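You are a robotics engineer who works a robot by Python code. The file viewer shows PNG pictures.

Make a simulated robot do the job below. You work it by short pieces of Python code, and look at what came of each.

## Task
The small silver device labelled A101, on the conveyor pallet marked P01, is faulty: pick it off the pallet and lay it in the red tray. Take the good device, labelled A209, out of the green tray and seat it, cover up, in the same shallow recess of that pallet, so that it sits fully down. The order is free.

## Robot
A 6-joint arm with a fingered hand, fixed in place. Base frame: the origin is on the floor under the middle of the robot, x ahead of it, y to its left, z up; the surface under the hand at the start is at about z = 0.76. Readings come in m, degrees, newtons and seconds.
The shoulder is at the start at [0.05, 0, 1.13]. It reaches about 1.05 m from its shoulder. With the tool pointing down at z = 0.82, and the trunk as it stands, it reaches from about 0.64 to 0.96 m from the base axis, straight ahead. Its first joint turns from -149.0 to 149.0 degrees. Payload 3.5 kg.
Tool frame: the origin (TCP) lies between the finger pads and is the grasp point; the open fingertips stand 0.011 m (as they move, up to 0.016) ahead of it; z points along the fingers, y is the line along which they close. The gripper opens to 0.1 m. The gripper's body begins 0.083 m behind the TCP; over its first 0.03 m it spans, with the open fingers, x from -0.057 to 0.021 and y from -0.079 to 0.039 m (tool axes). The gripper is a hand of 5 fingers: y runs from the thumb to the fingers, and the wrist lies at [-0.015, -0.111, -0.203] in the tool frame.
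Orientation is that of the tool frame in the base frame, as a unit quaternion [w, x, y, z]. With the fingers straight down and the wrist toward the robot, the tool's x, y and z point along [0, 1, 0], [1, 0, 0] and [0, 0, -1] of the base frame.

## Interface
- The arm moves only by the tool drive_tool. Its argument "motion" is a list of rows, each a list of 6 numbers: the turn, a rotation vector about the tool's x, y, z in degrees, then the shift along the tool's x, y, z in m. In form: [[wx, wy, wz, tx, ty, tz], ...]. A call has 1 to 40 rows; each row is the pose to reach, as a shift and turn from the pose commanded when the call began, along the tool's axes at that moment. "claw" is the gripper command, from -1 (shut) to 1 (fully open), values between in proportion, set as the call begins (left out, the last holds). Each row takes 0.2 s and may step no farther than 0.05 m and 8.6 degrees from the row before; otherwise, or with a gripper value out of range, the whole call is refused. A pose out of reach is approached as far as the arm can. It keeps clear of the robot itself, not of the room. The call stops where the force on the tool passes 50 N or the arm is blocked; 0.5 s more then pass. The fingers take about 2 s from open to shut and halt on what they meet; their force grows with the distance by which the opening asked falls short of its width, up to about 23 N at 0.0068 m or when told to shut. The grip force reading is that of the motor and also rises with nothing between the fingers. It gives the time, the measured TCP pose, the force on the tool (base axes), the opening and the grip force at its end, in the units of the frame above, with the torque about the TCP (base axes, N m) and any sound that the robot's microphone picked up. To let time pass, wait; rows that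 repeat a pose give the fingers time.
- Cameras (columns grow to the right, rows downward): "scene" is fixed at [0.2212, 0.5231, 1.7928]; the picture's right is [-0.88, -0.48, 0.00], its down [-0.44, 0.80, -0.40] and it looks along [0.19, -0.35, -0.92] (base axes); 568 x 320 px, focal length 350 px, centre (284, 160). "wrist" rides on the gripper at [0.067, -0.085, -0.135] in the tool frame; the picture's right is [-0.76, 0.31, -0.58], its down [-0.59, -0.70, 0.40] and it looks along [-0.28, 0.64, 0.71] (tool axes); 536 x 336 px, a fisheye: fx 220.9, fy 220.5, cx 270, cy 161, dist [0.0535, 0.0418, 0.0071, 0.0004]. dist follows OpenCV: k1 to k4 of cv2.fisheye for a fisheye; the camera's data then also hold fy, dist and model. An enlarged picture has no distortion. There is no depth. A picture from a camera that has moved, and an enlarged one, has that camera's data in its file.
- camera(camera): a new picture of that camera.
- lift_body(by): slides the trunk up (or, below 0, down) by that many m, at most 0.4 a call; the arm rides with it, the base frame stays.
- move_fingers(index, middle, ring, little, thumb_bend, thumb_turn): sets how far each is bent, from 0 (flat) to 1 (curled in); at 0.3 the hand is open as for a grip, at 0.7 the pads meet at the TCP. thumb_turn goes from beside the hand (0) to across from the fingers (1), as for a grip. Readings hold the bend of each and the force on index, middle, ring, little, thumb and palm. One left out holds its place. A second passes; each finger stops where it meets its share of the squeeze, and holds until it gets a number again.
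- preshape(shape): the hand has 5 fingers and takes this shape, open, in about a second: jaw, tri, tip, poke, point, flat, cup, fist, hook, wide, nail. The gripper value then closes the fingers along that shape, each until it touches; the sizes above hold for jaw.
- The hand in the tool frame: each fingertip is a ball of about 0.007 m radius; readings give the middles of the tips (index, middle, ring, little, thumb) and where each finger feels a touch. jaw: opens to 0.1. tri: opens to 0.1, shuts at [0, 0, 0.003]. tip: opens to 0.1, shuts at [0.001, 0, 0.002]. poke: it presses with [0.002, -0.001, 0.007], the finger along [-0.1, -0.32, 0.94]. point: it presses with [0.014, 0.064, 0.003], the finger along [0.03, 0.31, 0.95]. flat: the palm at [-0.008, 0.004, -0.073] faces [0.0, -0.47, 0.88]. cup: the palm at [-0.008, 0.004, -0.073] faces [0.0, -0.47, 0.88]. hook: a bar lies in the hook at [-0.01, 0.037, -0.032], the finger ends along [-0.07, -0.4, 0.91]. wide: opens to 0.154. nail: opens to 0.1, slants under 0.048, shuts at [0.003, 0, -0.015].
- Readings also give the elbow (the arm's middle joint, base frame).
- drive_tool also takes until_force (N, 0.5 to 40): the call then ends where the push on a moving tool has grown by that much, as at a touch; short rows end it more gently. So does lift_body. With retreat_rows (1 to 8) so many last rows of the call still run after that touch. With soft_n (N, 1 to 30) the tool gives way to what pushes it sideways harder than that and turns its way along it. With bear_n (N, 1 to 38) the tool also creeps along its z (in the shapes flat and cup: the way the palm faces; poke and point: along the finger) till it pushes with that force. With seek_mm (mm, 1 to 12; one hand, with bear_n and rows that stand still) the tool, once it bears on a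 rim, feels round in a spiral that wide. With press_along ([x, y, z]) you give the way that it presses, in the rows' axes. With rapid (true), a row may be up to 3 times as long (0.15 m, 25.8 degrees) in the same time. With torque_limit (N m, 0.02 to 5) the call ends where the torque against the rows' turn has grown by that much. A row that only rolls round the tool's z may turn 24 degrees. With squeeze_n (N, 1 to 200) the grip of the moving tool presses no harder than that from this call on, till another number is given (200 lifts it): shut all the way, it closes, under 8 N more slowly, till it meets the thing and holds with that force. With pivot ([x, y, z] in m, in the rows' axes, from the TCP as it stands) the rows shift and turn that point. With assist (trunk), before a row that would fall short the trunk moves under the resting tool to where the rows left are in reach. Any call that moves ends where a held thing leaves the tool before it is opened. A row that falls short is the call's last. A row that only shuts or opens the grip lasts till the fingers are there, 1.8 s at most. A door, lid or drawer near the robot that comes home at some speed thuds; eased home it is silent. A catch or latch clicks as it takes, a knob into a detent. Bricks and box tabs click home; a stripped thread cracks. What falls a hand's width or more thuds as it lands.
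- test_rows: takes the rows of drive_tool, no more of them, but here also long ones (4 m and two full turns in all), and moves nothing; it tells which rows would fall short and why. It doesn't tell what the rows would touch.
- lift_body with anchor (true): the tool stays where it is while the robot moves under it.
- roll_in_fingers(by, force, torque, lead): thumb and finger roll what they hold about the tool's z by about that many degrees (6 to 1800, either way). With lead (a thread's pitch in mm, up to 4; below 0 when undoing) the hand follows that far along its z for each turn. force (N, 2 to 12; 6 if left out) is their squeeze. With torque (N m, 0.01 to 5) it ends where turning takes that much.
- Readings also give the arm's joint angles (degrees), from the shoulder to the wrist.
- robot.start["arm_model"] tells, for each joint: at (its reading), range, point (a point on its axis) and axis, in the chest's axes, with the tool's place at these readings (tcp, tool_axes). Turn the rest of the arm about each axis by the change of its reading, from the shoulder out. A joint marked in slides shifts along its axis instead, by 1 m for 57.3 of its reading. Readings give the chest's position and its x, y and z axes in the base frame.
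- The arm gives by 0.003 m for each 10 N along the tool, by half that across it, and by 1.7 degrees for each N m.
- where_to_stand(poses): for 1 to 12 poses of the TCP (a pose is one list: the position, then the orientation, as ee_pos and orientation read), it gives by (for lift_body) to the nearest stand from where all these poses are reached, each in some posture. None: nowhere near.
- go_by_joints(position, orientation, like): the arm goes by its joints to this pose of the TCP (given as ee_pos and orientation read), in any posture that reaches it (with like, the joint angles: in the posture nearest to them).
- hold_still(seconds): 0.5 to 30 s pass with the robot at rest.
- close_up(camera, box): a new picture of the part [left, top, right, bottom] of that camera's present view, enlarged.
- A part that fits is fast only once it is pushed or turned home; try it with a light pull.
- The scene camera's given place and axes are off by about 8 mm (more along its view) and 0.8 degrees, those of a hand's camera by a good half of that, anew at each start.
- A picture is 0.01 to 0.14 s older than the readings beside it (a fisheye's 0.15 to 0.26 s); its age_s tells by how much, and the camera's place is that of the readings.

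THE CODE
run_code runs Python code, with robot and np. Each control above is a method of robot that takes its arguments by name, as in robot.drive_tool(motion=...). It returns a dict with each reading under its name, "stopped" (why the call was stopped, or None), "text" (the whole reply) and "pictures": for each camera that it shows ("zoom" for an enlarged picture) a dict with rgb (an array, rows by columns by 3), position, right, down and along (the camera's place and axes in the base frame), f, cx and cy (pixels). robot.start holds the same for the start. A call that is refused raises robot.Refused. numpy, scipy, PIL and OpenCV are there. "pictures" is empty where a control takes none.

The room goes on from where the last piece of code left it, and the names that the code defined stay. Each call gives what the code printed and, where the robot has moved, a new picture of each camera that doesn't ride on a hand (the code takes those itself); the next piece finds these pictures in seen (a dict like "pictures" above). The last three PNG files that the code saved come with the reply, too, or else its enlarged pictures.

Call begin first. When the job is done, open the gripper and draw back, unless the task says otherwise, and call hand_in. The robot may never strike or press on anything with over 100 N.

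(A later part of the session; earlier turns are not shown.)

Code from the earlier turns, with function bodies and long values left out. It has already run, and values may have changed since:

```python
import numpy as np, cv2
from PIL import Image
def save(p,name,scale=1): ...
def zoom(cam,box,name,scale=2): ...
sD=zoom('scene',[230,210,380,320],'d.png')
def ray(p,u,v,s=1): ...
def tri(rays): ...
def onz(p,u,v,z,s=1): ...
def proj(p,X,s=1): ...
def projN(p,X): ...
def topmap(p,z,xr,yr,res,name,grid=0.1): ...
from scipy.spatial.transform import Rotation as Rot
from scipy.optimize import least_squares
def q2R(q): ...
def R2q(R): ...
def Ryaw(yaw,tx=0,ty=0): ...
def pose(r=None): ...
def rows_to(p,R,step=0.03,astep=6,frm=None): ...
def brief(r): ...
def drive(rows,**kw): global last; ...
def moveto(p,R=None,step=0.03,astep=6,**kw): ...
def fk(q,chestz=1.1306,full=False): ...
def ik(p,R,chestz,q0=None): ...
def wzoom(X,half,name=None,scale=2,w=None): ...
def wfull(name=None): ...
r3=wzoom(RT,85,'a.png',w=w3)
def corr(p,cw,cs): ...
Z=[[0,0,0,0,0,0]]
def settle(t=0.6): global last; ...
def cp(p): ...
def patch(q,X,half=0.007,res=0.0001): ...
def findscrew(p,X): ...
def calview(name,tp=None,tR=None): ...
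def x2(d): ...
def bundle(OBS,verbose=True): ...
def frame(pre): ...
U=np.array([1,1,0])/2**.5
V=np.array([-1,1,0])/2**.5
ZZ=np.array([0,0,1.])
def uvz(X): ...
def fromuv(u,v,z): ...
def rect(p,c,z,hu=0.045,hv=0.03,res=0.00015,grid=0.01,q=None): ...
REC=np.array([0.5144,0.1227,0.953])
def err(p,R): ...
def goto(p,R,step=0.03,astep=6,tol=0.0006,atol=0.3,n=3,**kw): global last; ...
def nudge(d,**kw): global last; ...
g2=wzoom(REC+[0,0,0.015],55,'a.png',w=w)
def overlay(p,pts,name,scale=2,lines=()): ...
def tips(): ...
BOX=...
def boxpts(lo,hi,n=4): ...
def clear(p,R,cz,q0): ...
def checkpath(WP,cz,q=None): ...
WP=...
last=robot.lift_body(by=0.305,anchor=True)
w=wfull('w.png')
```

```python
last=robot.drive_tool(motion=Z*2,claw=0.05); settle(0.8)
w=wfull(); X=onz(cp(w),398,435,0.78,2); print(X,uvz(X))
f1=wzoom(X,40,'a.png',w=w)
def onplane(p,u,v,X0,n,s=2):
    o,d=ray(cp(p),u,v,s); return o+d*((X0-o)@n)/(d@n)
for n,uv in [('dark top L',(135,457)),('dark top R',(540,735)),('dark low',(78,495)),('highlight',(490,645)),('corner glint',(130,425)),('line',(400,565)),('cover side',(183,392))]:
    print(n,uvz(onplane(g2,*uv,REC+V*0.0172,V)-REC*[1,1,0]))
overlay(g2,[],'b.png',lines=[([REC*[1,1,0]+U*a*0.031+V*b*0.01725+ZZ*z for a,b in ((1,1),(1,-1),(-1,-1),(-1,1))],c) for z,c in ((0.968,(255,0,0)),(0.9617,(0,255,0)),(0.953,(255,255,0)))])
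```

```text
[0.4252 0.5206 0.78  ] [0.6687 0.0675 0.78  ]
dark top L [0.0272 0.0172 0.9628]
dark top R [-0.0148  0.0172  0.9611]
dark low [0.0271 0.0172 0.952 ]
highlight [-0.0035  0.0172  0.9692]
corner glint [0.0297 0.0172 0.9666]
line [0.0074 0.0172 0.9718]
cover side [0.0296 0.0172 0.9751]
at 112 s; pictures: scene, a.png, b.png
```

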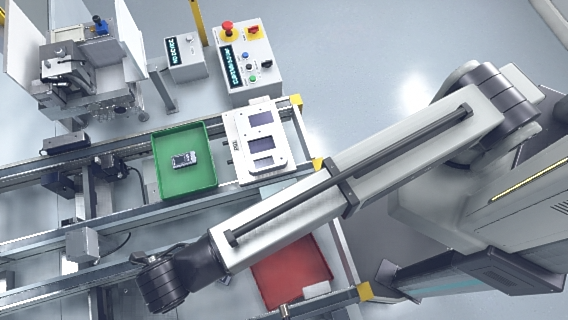

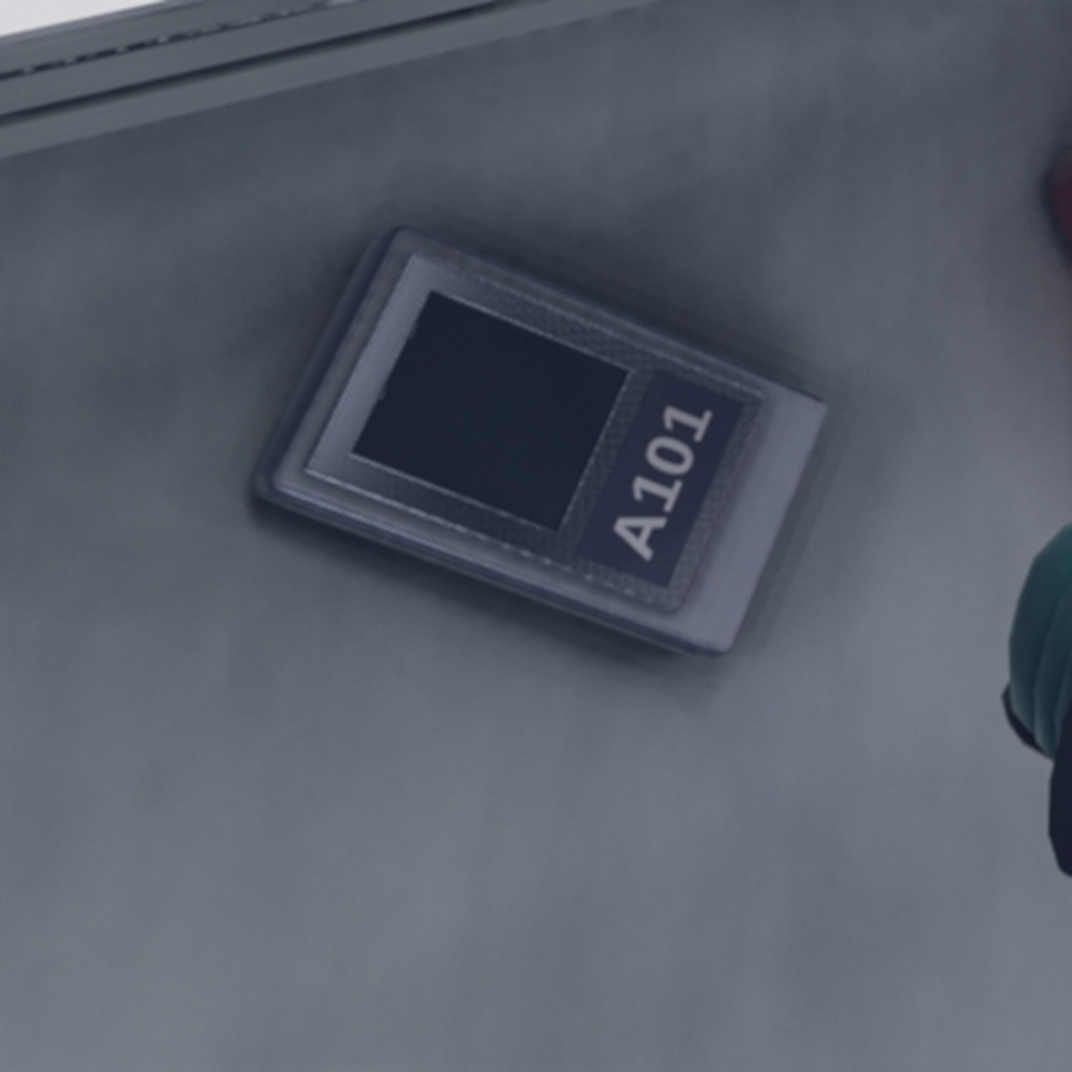

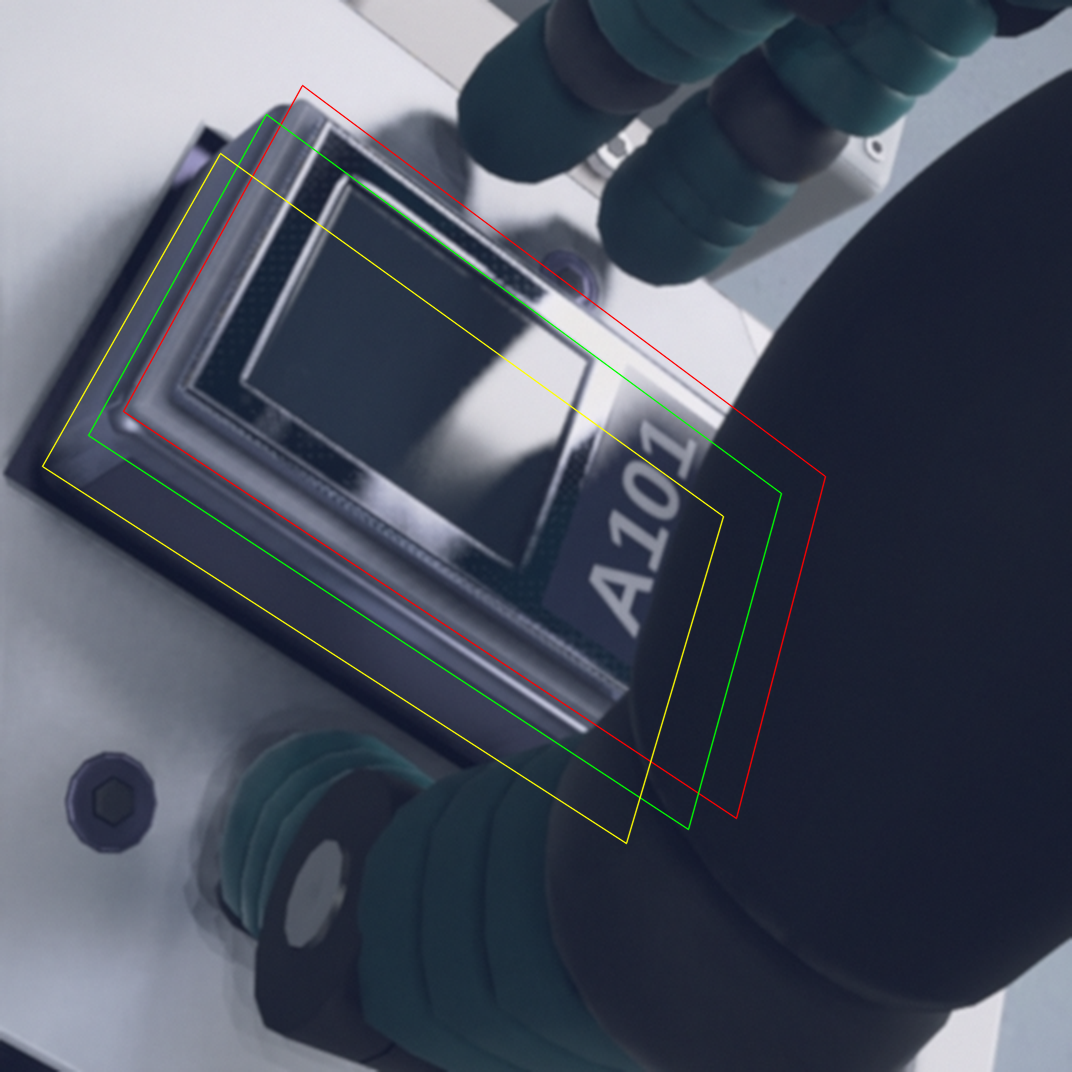

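```python
import os,glob
fs=sorted(glob.glob('*wrist*')); print(fs[-12:])
ws=[f for f in fs if f.endswith('.png')]
ims=[np.array(Image.open(f).convert('RGB').crop((205,130,315,260)).resize((550,650),Image.BICUBIC)) for f in ws[-5:-2]]
Image.fromarray(np.hstack(ims)).save('a.png')
SCR=np.array([[0.0245,0.0108,0],[0.0245,-0.0108,0],[-0.0028,-0.0108,0],[-0.0028,0.0108,0]])  # TL,TR,BR,BL in device frame (x long, y left), z=0 cover top
def fitflat(p,uvs,z=None,z0=0.78):
    q=cp(p)
    def model(x): return np.array([x[0],x[1],z if z else x[3]])+SCR@Rot.from_euler('z',x[2]).as_matrix().T
    s=least_squares(lambda x:(projN(q,model(x))*2-np.array(uvs)).ravel(),list(onz(q,*uvs[2],z or z0,2)[:2])+[0.3,z0])
    x=s.x; c=np.array([x[0],x[1],z if z else x[3]]); print('centre',c,uvz(c),'heading',np.degrees(x[2]),'res',np.round(s.fun,1)); return c,np.degrees(x[2])
uvs=[(353,455),(431,290),(630,372),(558,530)]
fitflat(f1,uvs); CA2,HA2=fitflat(f1,uvs,0.782)
```

```text
[]
Traceback (most recent call last):
  File "code36", line 5, in <module>
    Image.fromarray(np.hstack(ims)).save('a.png')
                    ~~~~~~~~~^^^^^
ValueError: need at least one array to concatenate
at 112 s; pictures: none, as the robot has not moved
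```

```python
print(sorted(os.listdir('.')))
SCR=np.array([[0.0245,0.0108,0],[0.0245,-0.0108,0],[-0.0028,-0.0108,0],[-0.0028,0.0108,0]])  # TL,TR,BR,BL in device frame (x long, y left), z=0 cover top
def fitflat(p,uvs,z=None,z0=0.78):
    q=cp(p)
    def model(x): return np.array([x[0],x[1],z if z else x[3]])+SCR@Rot.from_euler('z',x[2]).as_matrix().T
    s=least_squares(lambda x:(projN(q,model(x))*2-np.array(uvs)).ravel(),list(onz(q,*uvs[2],z or z0,2)[:2])+[0.3,z0])
    x=s.x; c=np.array([x[0],x[1],z if z else x[3]]); print('centre',c,uvz(c),'heading',np.degrees(x[2]),'res',np.round(s.fun,1)); return c,np.degrees(x[2])
uvs=[(353,455),(431,290),(630,372),(558,530)]
fitflat(f1,uvs); CA2,HA2=fitflat(f1,uvs,0.782)
sz=zoom('scene',[200,255,250,300],'c.png')
```

```text
['.link', '.mark', '.new', '.shown', 'a.png', 'b.png', 'c.png', 'd.png', 'e.png', 'f.png', 'jaw.png', 'k1.png', 'k2.png', 'k3.png', 'k4.png', 'k5.png', 'k6.png', 'k7.png', 'm.png', 'now.json', 'pics', 'printed.txt', 'tri.png', 'w.png', 'z1.png', 'z2.png']
centre [0.4231 0.5202 0.7795] [0.667  0.0687 0.7795] heading 5.657083917647205 res [-0.2 -0.2  1.3  0.6 -1.  -2.  -0.1  1.5]
centre [0.4235 0.5205 0.782 ] [0.6675 0.0686 0.782 ] heading 5.651449650715531 res [-1.2  0.1  0.9 -0.3  0.1 -2.3  0.4  2.4]
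at 112 s; pictures: c.png
```

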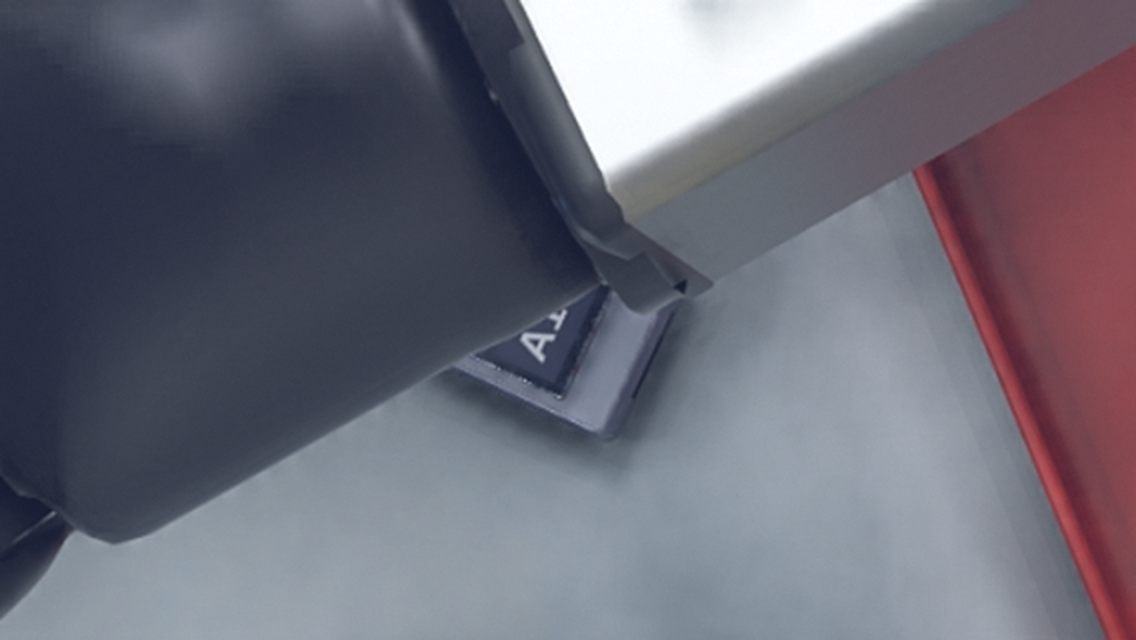

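```python
fs=sorted(os.listdir('pics')); print(fs[-30:])
ws=['pics/'+f for f in fs if 'wrist' in f and f.endswith('.png')]
print(ws[-6:])
ims=[np.array(Image.open(f).convert('RGB').crop((205,130,315,260)).resize((550,650),Image.BICUBIC)) for f in ws[-5:-2]]
Image.fromarray(np.clip(np.hstack(ims)*1.5,0,255).astype(np.uint8)).save('a.png')
```

```text
['166_zoom.json', '166_zoom.png', '167_scene.json', '167_scene.png', '171_wrist.json', '171_wrist.png', '172_zoom.json', '172_zoom.png', '173_scene.json', '173_scene.png', '182_wrist.json', '182_wrist.png', '183_scene.json', '183_scene.png', '186_scene.json', '186_scene.png', '188_wrist.json', '188_wrist.png', '189_zoom.json', '189_zoom.png', '190_scene.json', '190_scene.png', '193_wrist.json', '193_wrist.png', '194_zoom.json', '194_zoom.png', '195_scene.json', '195_scene.png', '196_zoom.json', '196_zoom.png']
['pics/160_wrist.png', 'pics/165_wrist.png', 'pics/171_wrist.png', 'pics/182_wrist.png', 'pics/188_wrist.png', 'pics/193_wrist.png']
at 112 s; pictures: a.png
```

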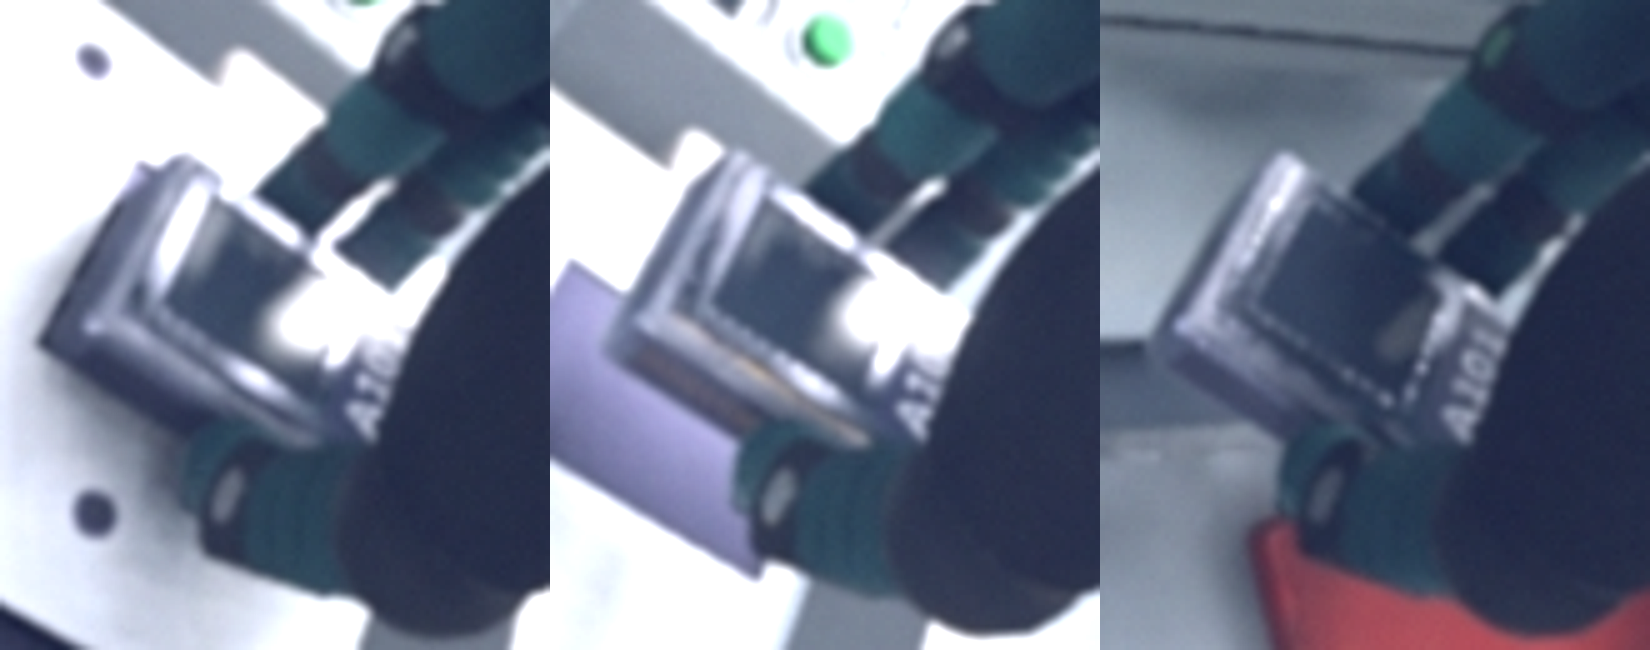

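```python
print('far rail bottom',uvz(onplane(r3,700,283,V*0.2015,V)),uvz(onplane(r3,260,291,V*0.2015,V)))
print('near rail bottom',uvz(onplane(sD,200,210,V*0.020,V)),uvz(onplane(sD,20,266,V*0.020,V)))
def clear(p,R,cz,q0,dev=False):
    q,ok=ik(p,R,cz,q0); pts=fk(q,cz,True)[2]; S=[]
    def chain(nm,L):
        for (a,ra),(b,rb) in zip(L[:-1],L[1:]):
            for t in np.linspace(0,1,5): S.append((nm,p+R@(np.array(a)*(1-t)+np.array(b)*t),ra*(1-t)+rb*t))
    chain('index',[([.009,.033,.004],.009),([.011,.047,-.04],.012),([.011,.028,-.085],.012),([.008,-.01,-.135],.014)])
    chain('mid',[([-.009,.033,.004],.009),([-.009,.047,-.04],.012),([-.009,.028,-.085],.012)])
    chain('little',[([-.034,-.016,-.049],.009),([-.044,.015,-.035],.012),([-.046,.022,-.075],.012),([-.045,-.02,-.11],.013),([-.04,-.05,-.12],.018)])
    chain('thumb',[([0,-.033,.004],.010),([0,-.045,-.03],.014),([-.005,-.055,-.10],.025)])
    chain('neck',[([-.015,-.04,-.11],.04),([-.015,-.111,-.203],.036)])
    S+=[('cam',p+R@np.array([.067,-.085,-.135]),0.022),('wrist',pts[5],0.05)]
    if dev: S+=[('dev',p+R@x,0) for x in boxpts([-.031,-.02,-.01],[.031,.018,.014])]
    d=pts[1]-pts[5]; L=np.linalg.norm(d); d/=L
    S+=[('arm',pts[5]+d*s,0.04 if s<0.09 else 0.05 if s<0.3 else 0.07) for s in np.arange(0.02,L,0.02)]
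    best=[]
    for b,(lo,hi) in BOX.items():
        m=min((np.linalg.norm(np.maximum(0,np.maximum(np.array(lo)-uvz(x),uvz(x)-np.array(hi))))-r,nm) for nm,x,r in S); best.append((round(float(m[0]),3),b,m[1]))
    return q,ok,sorted(best)[:3]
YA=HA2-90
WQ=[pose(),(fromuv(0.667,0.092,0.95),Ryaw(-100,10)),(fromuv(0.667,0.092,0.85),Ryaw(-100,5)),(fromuv(0.667,0.088,0.81),Ryaw(-92)),(fromuv(0.667,0.076,0.795),Ryaw(YA)),(fromuv(0.667,0.0705,0.79),Ryaw(YA)),(fromuv(0.667,0.0705,0.772),Ryaw(YA))]
checkpath(WQ,1.203)
```

```text
far rail bottom [0.4989 0.2015 0.8203] [0.3573 0.2015 0.8221]
near rail bottom [0.5891 0.02   0.8337] [0.675  0.02   0.8261]
[0.6607 0.0699 0.9655] [ -58.6   88.5    0.    12.1  -12.2 -112.1  151.7] True [(0.044, 'near', 'index'), (0.061, 'stub', 'arm'), (0.065, 'wall', 'wrist')]
[0.6639 0.0811 0.9577] [ -59.2   87.9    0.    12.6  -11.  -112.3  155. ] True [(0.044, 'near', 'index'), (0.054, 'stub', 'arm'), (0.056, 'wall', 'wrist')]
[0.667 0.092 0.95 ] [ -59.9   87.2    0.    13.1   -9.8 -112.5  158.2] True [(0.046, 'stub', 'arm'), (0.046, 'wall', 'wrist'), (0.047, 'near', 'index')]
[0.667 0.092 0.917] [ -60.    84.4    0.    13.6  -10.2 -111.3  158.6] True [(0.034, 'near', 'index'), (0.042, 'stub', 'arm'), (0.043, 'wall', 'wrist')]
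[0.667 0.092 0.883] [ -60.2   81.6    0.    14.2  -10.6 -110.2  159.1] True [(0.022, 'near', 'index'), (0.039, 'wall', 'wrist'), (0.04, 'stub', 'arm')]
[0.667 0.092 0.85 ] [ -60.4   79.     0.    14.8  -10.9 -109.1  159.6] True [(0.021, 'near', 'index'), (0.035, 'wall', 'wrist'), (0.043, 'stub', 'arm')]
[0.667  0.0907 0.8368] [ -60.8   77.8    0.    15.2  -12.7 -109.1  157.4] True [(0.019, 'near', 'index'), (0.029, 'wall', 'wrist'), (0.044, 'stub', 'arm')]
[0.667  0.0893 0.8232] [ -61.2   76.6    0.    15.5  -14.6 -108.9  155.1] True [(0.017, 'near', 'index'), (0.024, 'wall', 'wrist'), (0.039, 'far', 'neck')]
[0.667 0.088 0.81 ] [ -61.6   75.4    0.    15.9  -16.5 -108.7  153. ] True [(0.015, 'near', 'index'), (0.018, 'wall', 'wrist'), (0.032, 'far', 'neck')]
[0.667  0.084  0.8051] [ -61.6   75.     0.    15.8  -17.8 -107.6  150.7] True [(0.012, 'near', 'index'), (0.019, 'wall', 'wrist'), (0.032, 'far', 'neck')]
[0.667 0.08  0.8  ] [ -61.6   74.5    0.    15.6  -19.2 -106.4  148.3] True [(0.009, 'near', 'index'), (0.02, 'wall', 'wrist'), (0.032, 'far', 'neck')]
[0.667 0.076 0.795] [ -61.6   74.1    0.    15.4  -20.5 -105.1  146.1] True [(0.006, 'near', 'index'), (0.022, 'wall', 'wrist'), (0.033, 'far', 'neck')]
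[0.667  0.0742 0.7933] [ -61.5   73.9    0.    15.4  -20.5 -105.   146. ] True [(0.005, 'near', 'index'), (0.023, 'wall', 'wrist'), (0.033, 'far', 'neck')]
[0.667  0.0723 0.7917] [ -61.3   73.8    0.    15.4  -20.6 -104.8  146. ] True [(0.003, 'near', 'index'), (0.026, 'wall', 'wrist'), (0.034, 'far', 'neck')]
[0.667  0.0705 0.79  ] [ -61.2   73.7    0.    15.4  -20.7 -104.6  145.9] True [(0.002, 'near', 'index'), (0.027, 'wall', 'wrist'), (0.034, 'far', 'neck')]
[0.667  0.0705 0.7841] [ -61.2   73.2    0.    15.5  -20.6 -104.2  146. ] True [(0.004, 'near', 'index'), (0.027, 'wall', 'wrist'), (0.031, 'far', 'neck')]
[0.667  0.0705 0.7779] [ -61.2   72.8    0.    15.6  -20.6 -103.8  146.2] True [(0.006, 'near', 'index'), (0.027, 'wall', 'wrist'), (0.029, 'far', 'neck')]
[0.667  0.0705 0.772 ] [ -61.2   72.4    0.    15.7  -20.5 -103.4  146.3] True [(0.008, 'near', 'index'), (0.026, 'far', 'wrist'), (0.027, 'wall', 'wrist')]
at 112 s; pictures: none, as the robot has not moved
```

```python
w=wfull(); r=robot.close_up(camera='wrist',box=[245,80,365,200]); fz=r['pictures']['zoom']; fz['tool']=pose()
p0,Rt=pose()
im=np.array(Image.fromarray(fz['rgb']).resize((1072,1072),Image.LANCZOS)); im=np.clip(im*1.6,0,255).astype(np.uint8); q=cp(fz)
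for y in np.arange(0.02,0.071,0.01):
    L=np.array([proj(q,p0+Rt@np.array([0.010,y,-h]),2) for h in (-0.01,0.1)]).astype(int); cv2.line(im,tuple(L[0]),tuple(L[1]),(255,255,0),1,cv2.LINE_AA); cv2.putText(im,'y%d'%round(y*1000),tuple(L[0]),0,.5,(255,0,0),1)
for h in np.arange(0,0.101,0.02):
    L=np.array([proj(q,p0+Rt@np.array([0.010,y,-h]),2) for y in (0.02,0.07)]).astype(int); cv2.line(im,tuple(L[0]),tuple(L[1]),(0,255,255),1,cv2.LINE_AA); cv2.putText(im,'h%d'%round(h*1000),tuple(L[1]),0,.5,(255,0,0),1)
Image.fromarray(im).save('a.png'); print(last['grip_width'],last['fingertips'])
```

```text
0.0525 [[0.0087, 0.033, 0.0045], [-0.0087, 0.0333, 0.0031], [-0.0247, -0.0169, -0.0414], [-0.033, -0.0159, -0.0495], [0.0009, -0.0341, 0.0029]]
at 112 s; pictures: a.png
```

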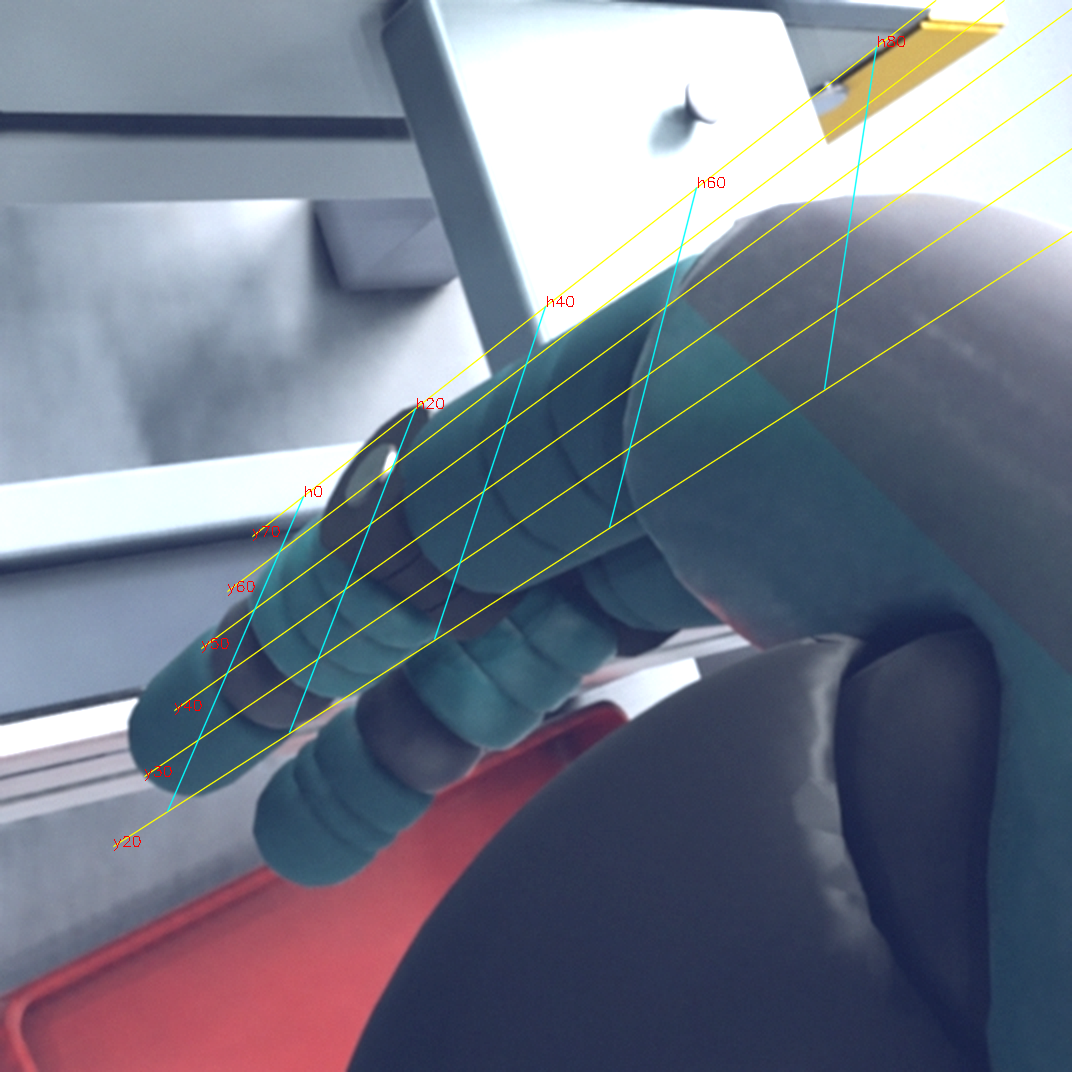

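```python
BOX['near'][0][2]=0.818; BOX['far'][0][2]=0.818
BOX['tray']=([0.37,0.03,0.76],[0.587,0.195,0.787])
def clear(p,R,cz,q0,dev=False):
    q,ok=ik(p,R,cz,q0); pts=fk(q,cz,True)[2]; S=[]
    def chain(nm,L):
        for (a,ra),(b,rb) in zip(L[:-1],L[1:]):
            for t in np.linspace(0,1,6): S.append((nm,p+R@(np.array(a)*(1-t)+np.array(b)*t),ra*(1-t)+rb*t))
    chain('index',[([.009,.033,.004],.008),([.010,.046,-.028],.011),([.011,.033,-.075],.012),([.008,-.01,-.135],.014)])
    chain('mid',[([-.009,.033,.004],.008),([-.009,.047,-.030],.011),([-.009,.033,-.078],.012)])
    chain('little',[([-.034,-.016,-.049],.009),([-.044,.005,-.038],.011),([-.046,.022,-.075],.012),([-.045,-.02,-.11],.013),([-.04,-.05,-.12],.018)])
    chain('ring',[([-.024,-.017,-.041],.009),([-.027,.008,-.028],.011),([-.028,.03,-.075],.012)])
    chain('thumb',[([0,-.033,.004],.010),([0,-.045,-.03],.014),([-.005,-.055,-.10],.025)])
    chain('neck',[([-.015,-.04,-.11],.04),([-.015,-.111,-.203],.036)])
    S+=[('cam',p+R@np.array([.067,-.085,-.135]),0.022),('wrist',pts[5],0.05)]
    if dev: S+=[('dev',p+R@x,0) for x in boxpts([-.031,-.02,-.01],[.031,.018,.014])]
    d=pts[1]-pts[5]; L=np.linalg.norm(d); d/=L
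    S+=[('arm',pts[5]+d*s,0.04 if s<0.09 else 0.05 if s<0.3 else 0.07) for s in np.arange(0.02,L,0.02)]
    best=[]
    for b,(lo,hi) in BOX.items():
        m=min((np.linalg.norm(np.maximum(0,np.maximum(np.array(lo)-uvz(x),uvz(x)-np.array(hi))))-r,nm) for nm,x,r in S); best.append((round(float(m[0]),3),b,m[1]))
    return q,ok,sorted(best)[:3]
RA=Ryaw(YA); G1=CA2-RA[:,0]*0.016
print(uvz(G1))
WQ=[pose(),(fromuv(0.667,0.094,0.95),Ryaw(-100,10)),(fromuv(0.667,0.094,0.85),Ryaw(-100,5)),(fromuv(0.66,0.088,0.815),Ryaw(-92)),(np.r_[G1[:2],0.797]+V*0.003,RA),(np.r_[G1[:2],0.772],RA)]
checkpath(WQ,1.203)
goto(*WQ[1],step=0.012,astep=3,n=0,until_force=6)
goto(*WQ[2],step=0.01,astep=3,n=0,until_force=5)
w=wfull('w.png'); f2=wzoom(CA2,50,'a.png',w=w); print(uvz(pose()[0]))
zoom('scene',[130,190,370,320],'c.png');
```

```text
[0.6551 0.0788 0.782 ]
[0.6607 0.0705 0.9655] [ -58.6   88.5    0.    12.1  -12.2 -112.1  151.8] True [(0.045, 'near', 'index'), (0.061, 'stub', 'arm'), (0.065, 'wall', 'wrist')]
[0.6639 0.0824 0.9577] [ -59.4   87.9    0.    12.6  -11.  -112.3  155.1] True [(0.046, 'near', 'index'), (0.052, 'stub', 'arm'), (0.054, 'wall', 'wrist')]
[0.667 0.094 0.95 ] [ -60.    87.2    0.    13.1   -9.7 -112.5  158.3] True [(0.044, 'wall', 'wrist'), (0.045, 'stub', 'arm'), (0.05, 'near', 'index')]
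[0.667 0.094 0.917] [ -60.2   84.4    0.    13.6  -10.1 -111.4  158.8] True [(0.035, 'near', 'index'), (0.04, 'stub', 'arm'), (0.04, 'wall', 'wrist')]
[0.667 0.094 0.883] [ -60.4   81.6    0.    14.2  -10.5 -110.2  159.3] True [(0.026, 'near', 'index'), (0.036, 'wall', 'wrist'), (0.038, 'stub', 'arm')]
[0.667 0.094 0.85 ] [ -60.5   79.     0.    14.9  -10.8 -109.2  159.7] True [(0.026, 'near', 'index'), (0.033, 'wall', 'wrist'), (0.042, 'stub', 'arm')]
[0.6647 0.092  0.8384] [ -60.9   77.9    0.    15.1  -12.7 -109.2  157.5] True [(0.023, 'near', 'index'), (0.028, 'wall', 'wrist'), (0.043, 'stub', 'arm')]
[0.6623 0.09   0.8266] [ -61.3   76.8    0.    15.3  -14.6 -109.1  155.2] True [(0.02, 'near', 'index'), (0.023, 'wall', 'wrist'), (0.04, 'far', 'neck')]
[0.66  0.088 0.815] [ -61.7   75.7    0.    15.5  -16.4 -109.   153.1] True [(0.017, 'near', 'index'), (0.018, 'wall', 'wrist'), (0.034, 'far', 'neck')]
[0.6584 0.0859 0.8091] [ -61.9   75.1    0.    15.3  -17.7 -107.8  150.9] True [(0.014, 'near', 'index'), (0.018, 'wall', 'wrist'), (0.032, 'far', 'neck')]
[0.6567 0.0838 0.8029] [ -62.1   74.6    0.    15.1  -18.9 -106.6  148.8] True [(0.011, 'near', 'index'), (0.017, 'wall', 'wrist'), (0.03, 'far', 'neck')]
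[0.6551 0.0818 0.797 ] [ -62.3   74.     0.    14.9  -20.1 -105.3  146.8] True [(0.008, 'near', 'index'), (0.016, 'wall', 'wrist'), (0.028, 'far', 'neck')]
[0.6551 0.0808 0.7888] [ -62.3   73.4    0.    15.   -20.1 -104.7  147. ] True [(0.007, 'near', 'index'), (0.016, 'wall', 'wrist'), (0.024, 'far', 'neck')]
[0.6551 0.0797 0.7802] [ -62.2   72.8    0.    15.1  -20.1 -104.1  147.1] True [(0.008, 'near', 'index'), (0.017, 'wall', 'wrist'), (0.022, 'far', 'neck')]
[0.6551 0.0788 0.772 ] [ -62.1   72.2    0.    15.2  -20.1 -103.5  147.3] True [(0.008, 'near', 'index'), (0.018, 'far', 'neck'), (0.019, 'wall', 'wrist')]
t 114.4 stop None pos [0.4056 0.5378 0.9488] yaw -99.8 z [ 0.0323  0.1672 -0.9854] F [-0.1, -0.5, 0.1] w 0.0525 ff 0.0 J [-59.9, 87.2, 0.0, 13.0, -9.8, -112.5, 158.1] chest 1.2032 
  err [-0.0004  0.0003  0.0012] [ 0.2289  0.1591 -0.1978]
t 119.6 stop None pos [0.4048 0.5387 0.85  ] yaw -99.9 z [ 0.0124  0.0972 -0.9952] F [-0.3, 0.0, -0.6] w 0.0525 ff 0.1 J [-60.5, 79.1, 0.0, 14.7, -10.4, -108.8, 159.5] chest 1.2032 
  err [ 0.0004 -0.0006  0.    ] [-0.6514 -0.1447 -0.1313]
[0.6672 0.0947 0.85  ]
at 120 s; pictures: scene, w.png, a.png, c.png
```

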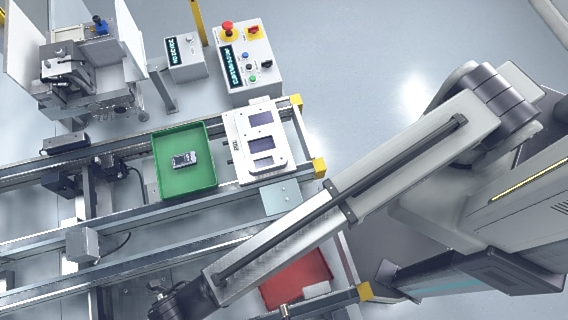

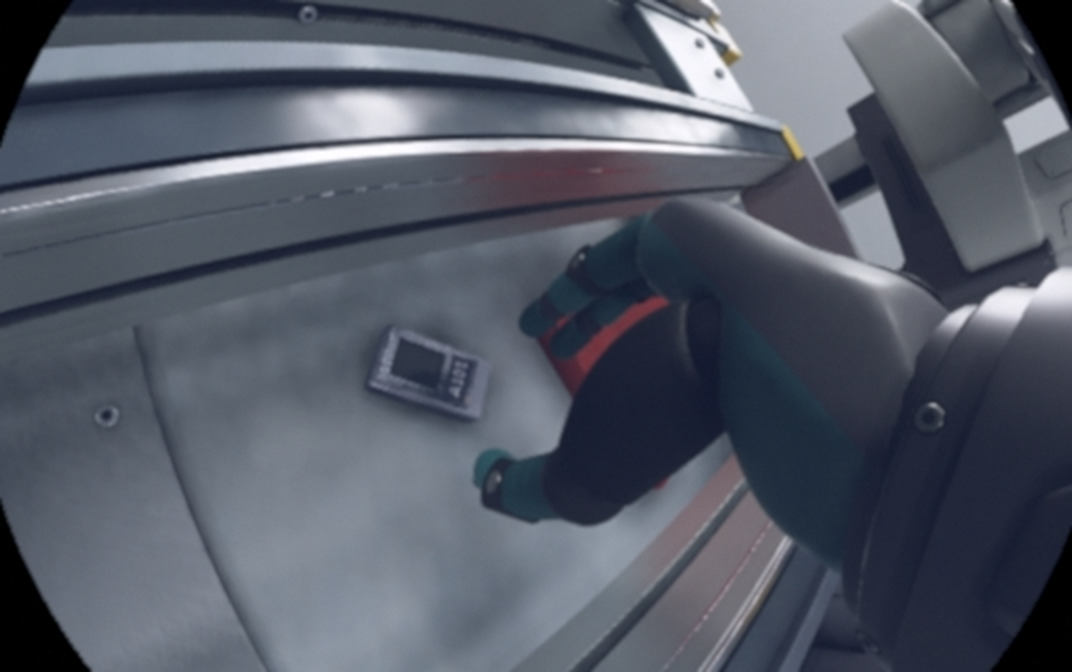

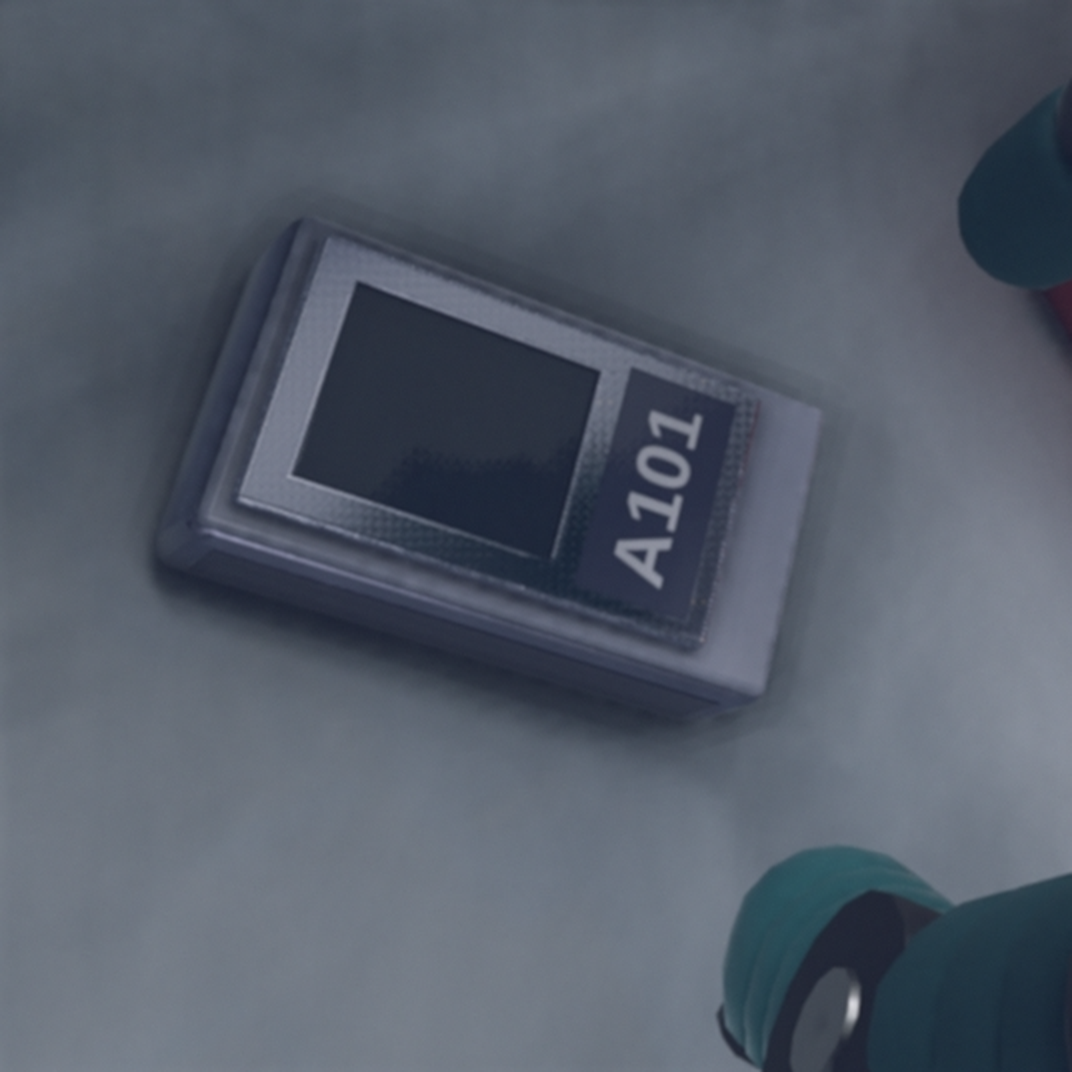

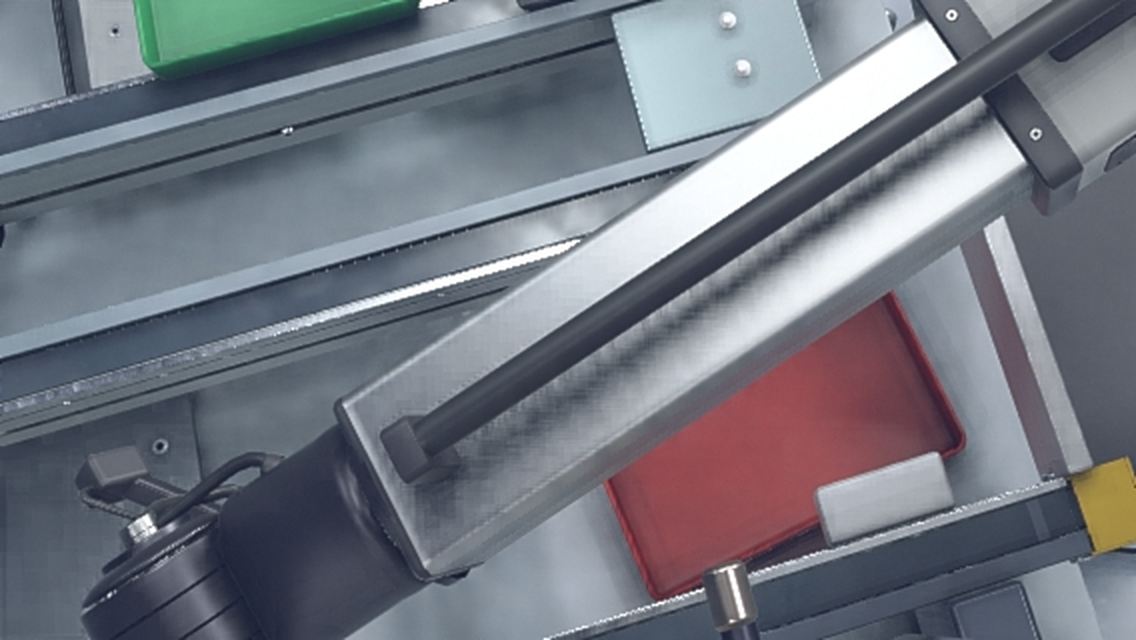

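```python
uvs2=[(290,476),(356,280),(601,372),(553,559)]
c_,h_=fitflat(f2,uvs2)
for a,b in zip(uvs,uvs2): print(tri([ray(cp(f1),*a,2),ray(cp(f2),*b,2)]))
CA2,HA2=fitflat(f2,uvs2,0.781)
print('near rail top edge',[uvz(onz(cp(w),*uv,0.90,2)) for uv in [(100,193),(300,160),(560,147)]])
YA=HA2-90; RA=Ryaw(YA); G1=CA2-RA[:,0]*0.016
goto(fromuv(0.66,0.088,0.815),Ryaw(-92),step=0.005,astep=2,n=0,until_force=4)
goto(np.r_[G1[:2],0.797]+V*0.003,RA,step=0.004,astep=2,n=0,until_force=4)
w=wfull('w.png'); f3=wzoom(CA2,55,'a.png',w=w); print(uvz(pose()[0]),last['mean force'],last['finger forces'])
```

```text
centre [0.4234 0.5194 0.7804] [0.6666 0.0679 0.7804] heading 5.60503580890692 res [ 1.1  1.2  0.8 -0.3  0.6 -2.5 -2.5  1.4]
(array([0.4473, 0.5338, 0.7845]), [0.0003, 0.0003])
(array([0.4493, 0.5125, 0.7838]), [0.0001, 0.0001])
(array([0.4221, 0.5098, 0.783 ]), [0.0003, 0.0003])
(array([0.4204, 0.5309, 0.7843]), [0.0001, 0.0001])
centre [0.4235 0.5196 0.781 ] [0.6669 0.0679 0.781 ] heading 5.606676955849244 res [ 0.7  1.3  0.6 -0.7  1.  -2.6 -2.2  1.8]
near rail top edge [array([0.7797, 0.0189, 0.9   ]), array([0.7357, 0.018 , 0.9   ]), array([0.647 , 0.0188, 0.9   ])]
t 122.2 stop None pos [0.4054 0.5293 0.817 ] yaw -92.5 z [-0.0042 -0.0079 -1.    ] F [-0.3, 0.3, 0.5] w 0.0525 ff 0.0 J [-61.6, 75.9, 0.0, 15.6, -16.2, -109.7, 153.1] chest 1.2032 
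  err [-0.0009 -0.0004 -0.002 ] [ 0.4542 -0.2371  0.5206]
t 124.3 stop None pos [0.4038 0.5202 0.7974] yaw -84.0 z [ 0.0042 -0.0038 -1.    ] F [0.2, -0.6, 0.5] w 0.0525 ff 0.2 J [-62.4, 74.0, 0.0, 14.8, -20.3, -105.3, 146.6] chest 1.2032 
  err [ 0.0017 -0.     -0.0004] [ 0.2176  0.24   -0.3527]
[0.6534 0.0823 0.7974] [0.34, -0.06, -0.02] [0.0, 0.1, 0.0, 0.0, 0.1, 0.0]
at 124 s; pictures: scene, w.png, a.png
```

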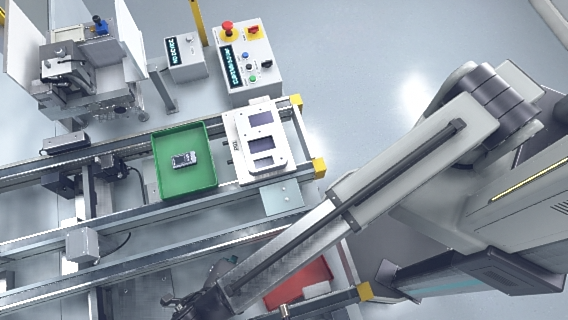

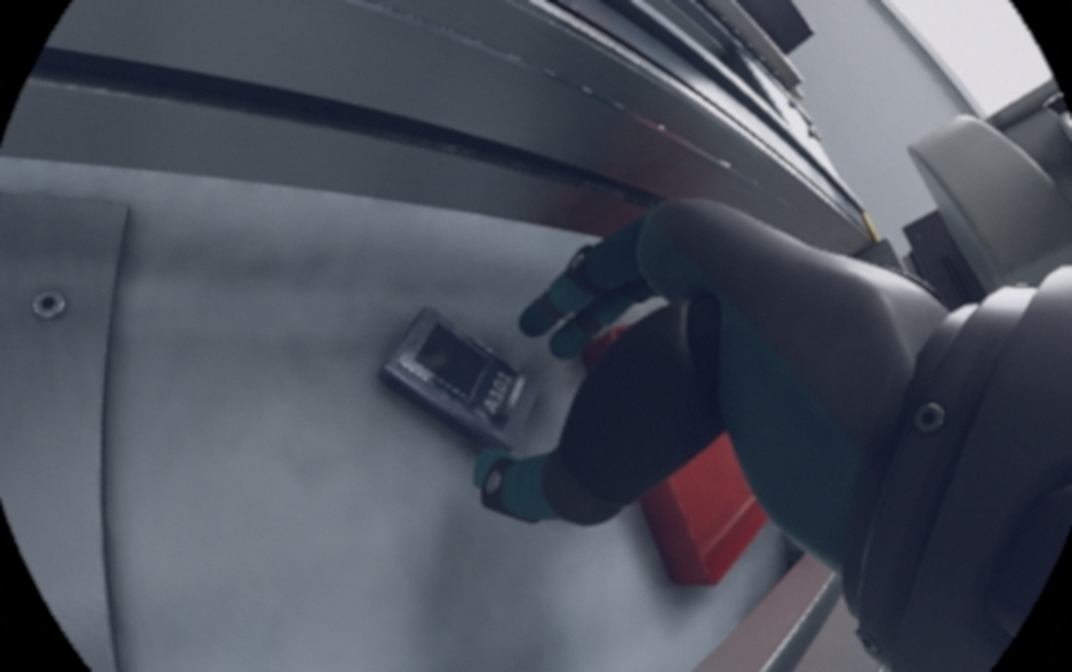

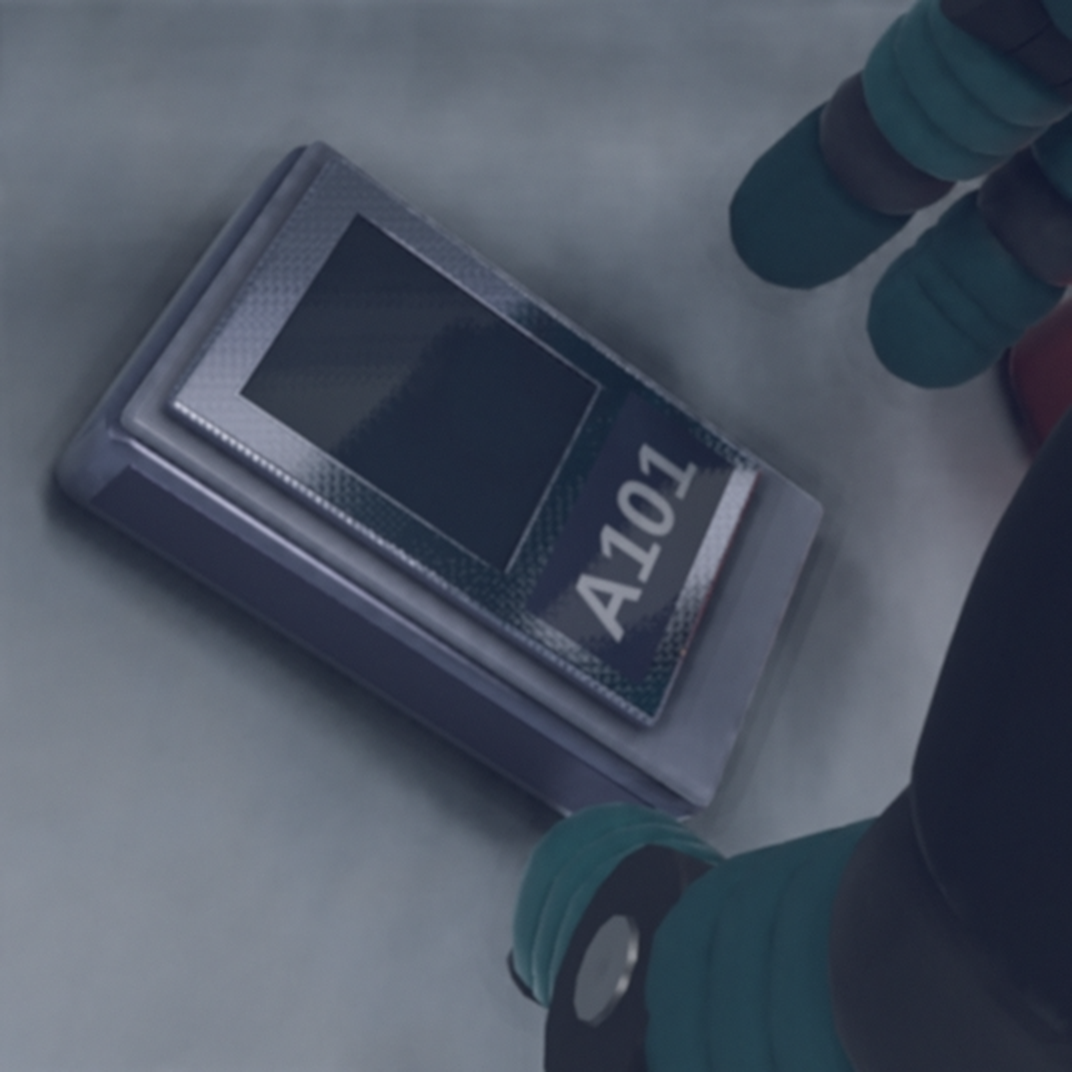

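```python
uvs3=[(240,393),(358,212),(602,387),(506,572)]
c_,h_=fitflat(f3,uvs3)
for a,b,c in zip(uvs,uvs2,uvs3): print(tri([ray(cp(f1),*a,2),ray(cp(f2),*b,2),ray(cp(f3),*c,2)]))
CA2,HA2=fitflat(f3,uvs3,0.782)
YA=HA2-90; RA=Ryaw(YA); G1=CA2-RA[:,0]*0.014+RA[:,1]*0.002
goto(np.r_[G1[:2],0.780],RA,step=0.003,astep=2,n=0,until_force=4)
drive([[0,0,0,0,0,0.001*(i+1)] for i in range(13)],until_force=3.0)
settle(0.6); print(uvz(pose()[0]),last['mean force'],last['finger forces'],last['fingertips'])
w=wfull('w.png'); f4=wzoom(CA2,55,'a.png',w=w)
```

```text
centre [0.4235 0.5197 0.7802] [0.6669 0.068  0.7802] heading 5.364683501231544 res [ 0.2  1.3  2.5 -1.1 -1.6 -2.3 -1.1  1.8]
(array([0.447 , 0.5334, 0.7821]), [0.0004, 0.0004, 0.0003])
(array([0.449 , 0.512 , 0.7813]), [0.0002, 0.0004, 0.0003])
(array([0.4218, 0.5095, 0.7815]), [0.0003, 0.0004, 0.0002])
(array([0.4199, 0.5305, 0.7817]), [0.0002, 0.0005, 0.0004])
centre [0.4238 0.5208 0.782 ] [0.6679 0.0685 0.782 ] heading 5.38135925978385 res [-1.9  1.3  1.9 -3.4  0.6 -2.6  0.2  3.9]
t 127.2 stop None pos [0.4102 0.5184 0.7801] yaw -84.5 z [ 0.002   0.0001 -1.    ] F [-1.0, -0.5, -0.9] w 0.0525 ff 0.0 J [-61.7, 72.8, 0.0, 15.1, -20.1, -103.9, 146.9] chest 1.2032 
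  err [-0.0001 -0.0009 -0.0001] [-0.0054  0.1144 -0.1203]
t 129.9 stop stopped in row 11: the force on the tool changed by as much as was asked; the commanded pose now lies on the row's line, as far along as the tool got pos [0.4102 0.5169 0.7716] yaw -84.5 z [ 0.002   0.0001 -1.    ] F [-0.5, 0.0, 1.7] w 0.0527 ff 0.0 J [-61.7, 72.2, 0.0, 15.2, -20.0, -103.3, 147.1] chest 1.2032 
[0.657  0.0754 0.7723] [0.31, 0.03, 1.33] [0.0, 0.1, 0.0, 0.0, 1.1, 0.1] [[0.0087, 0.033, 0.0045], [-0.0087, 0.0333, 0.0031], [-0.0247, -0.0169, -0.0414], [-0.033, -0.0159, -0.0495], [0.0009, -0.0341, 0.0029]]
at 130 s; pictures: scene, w.png, a.png
```

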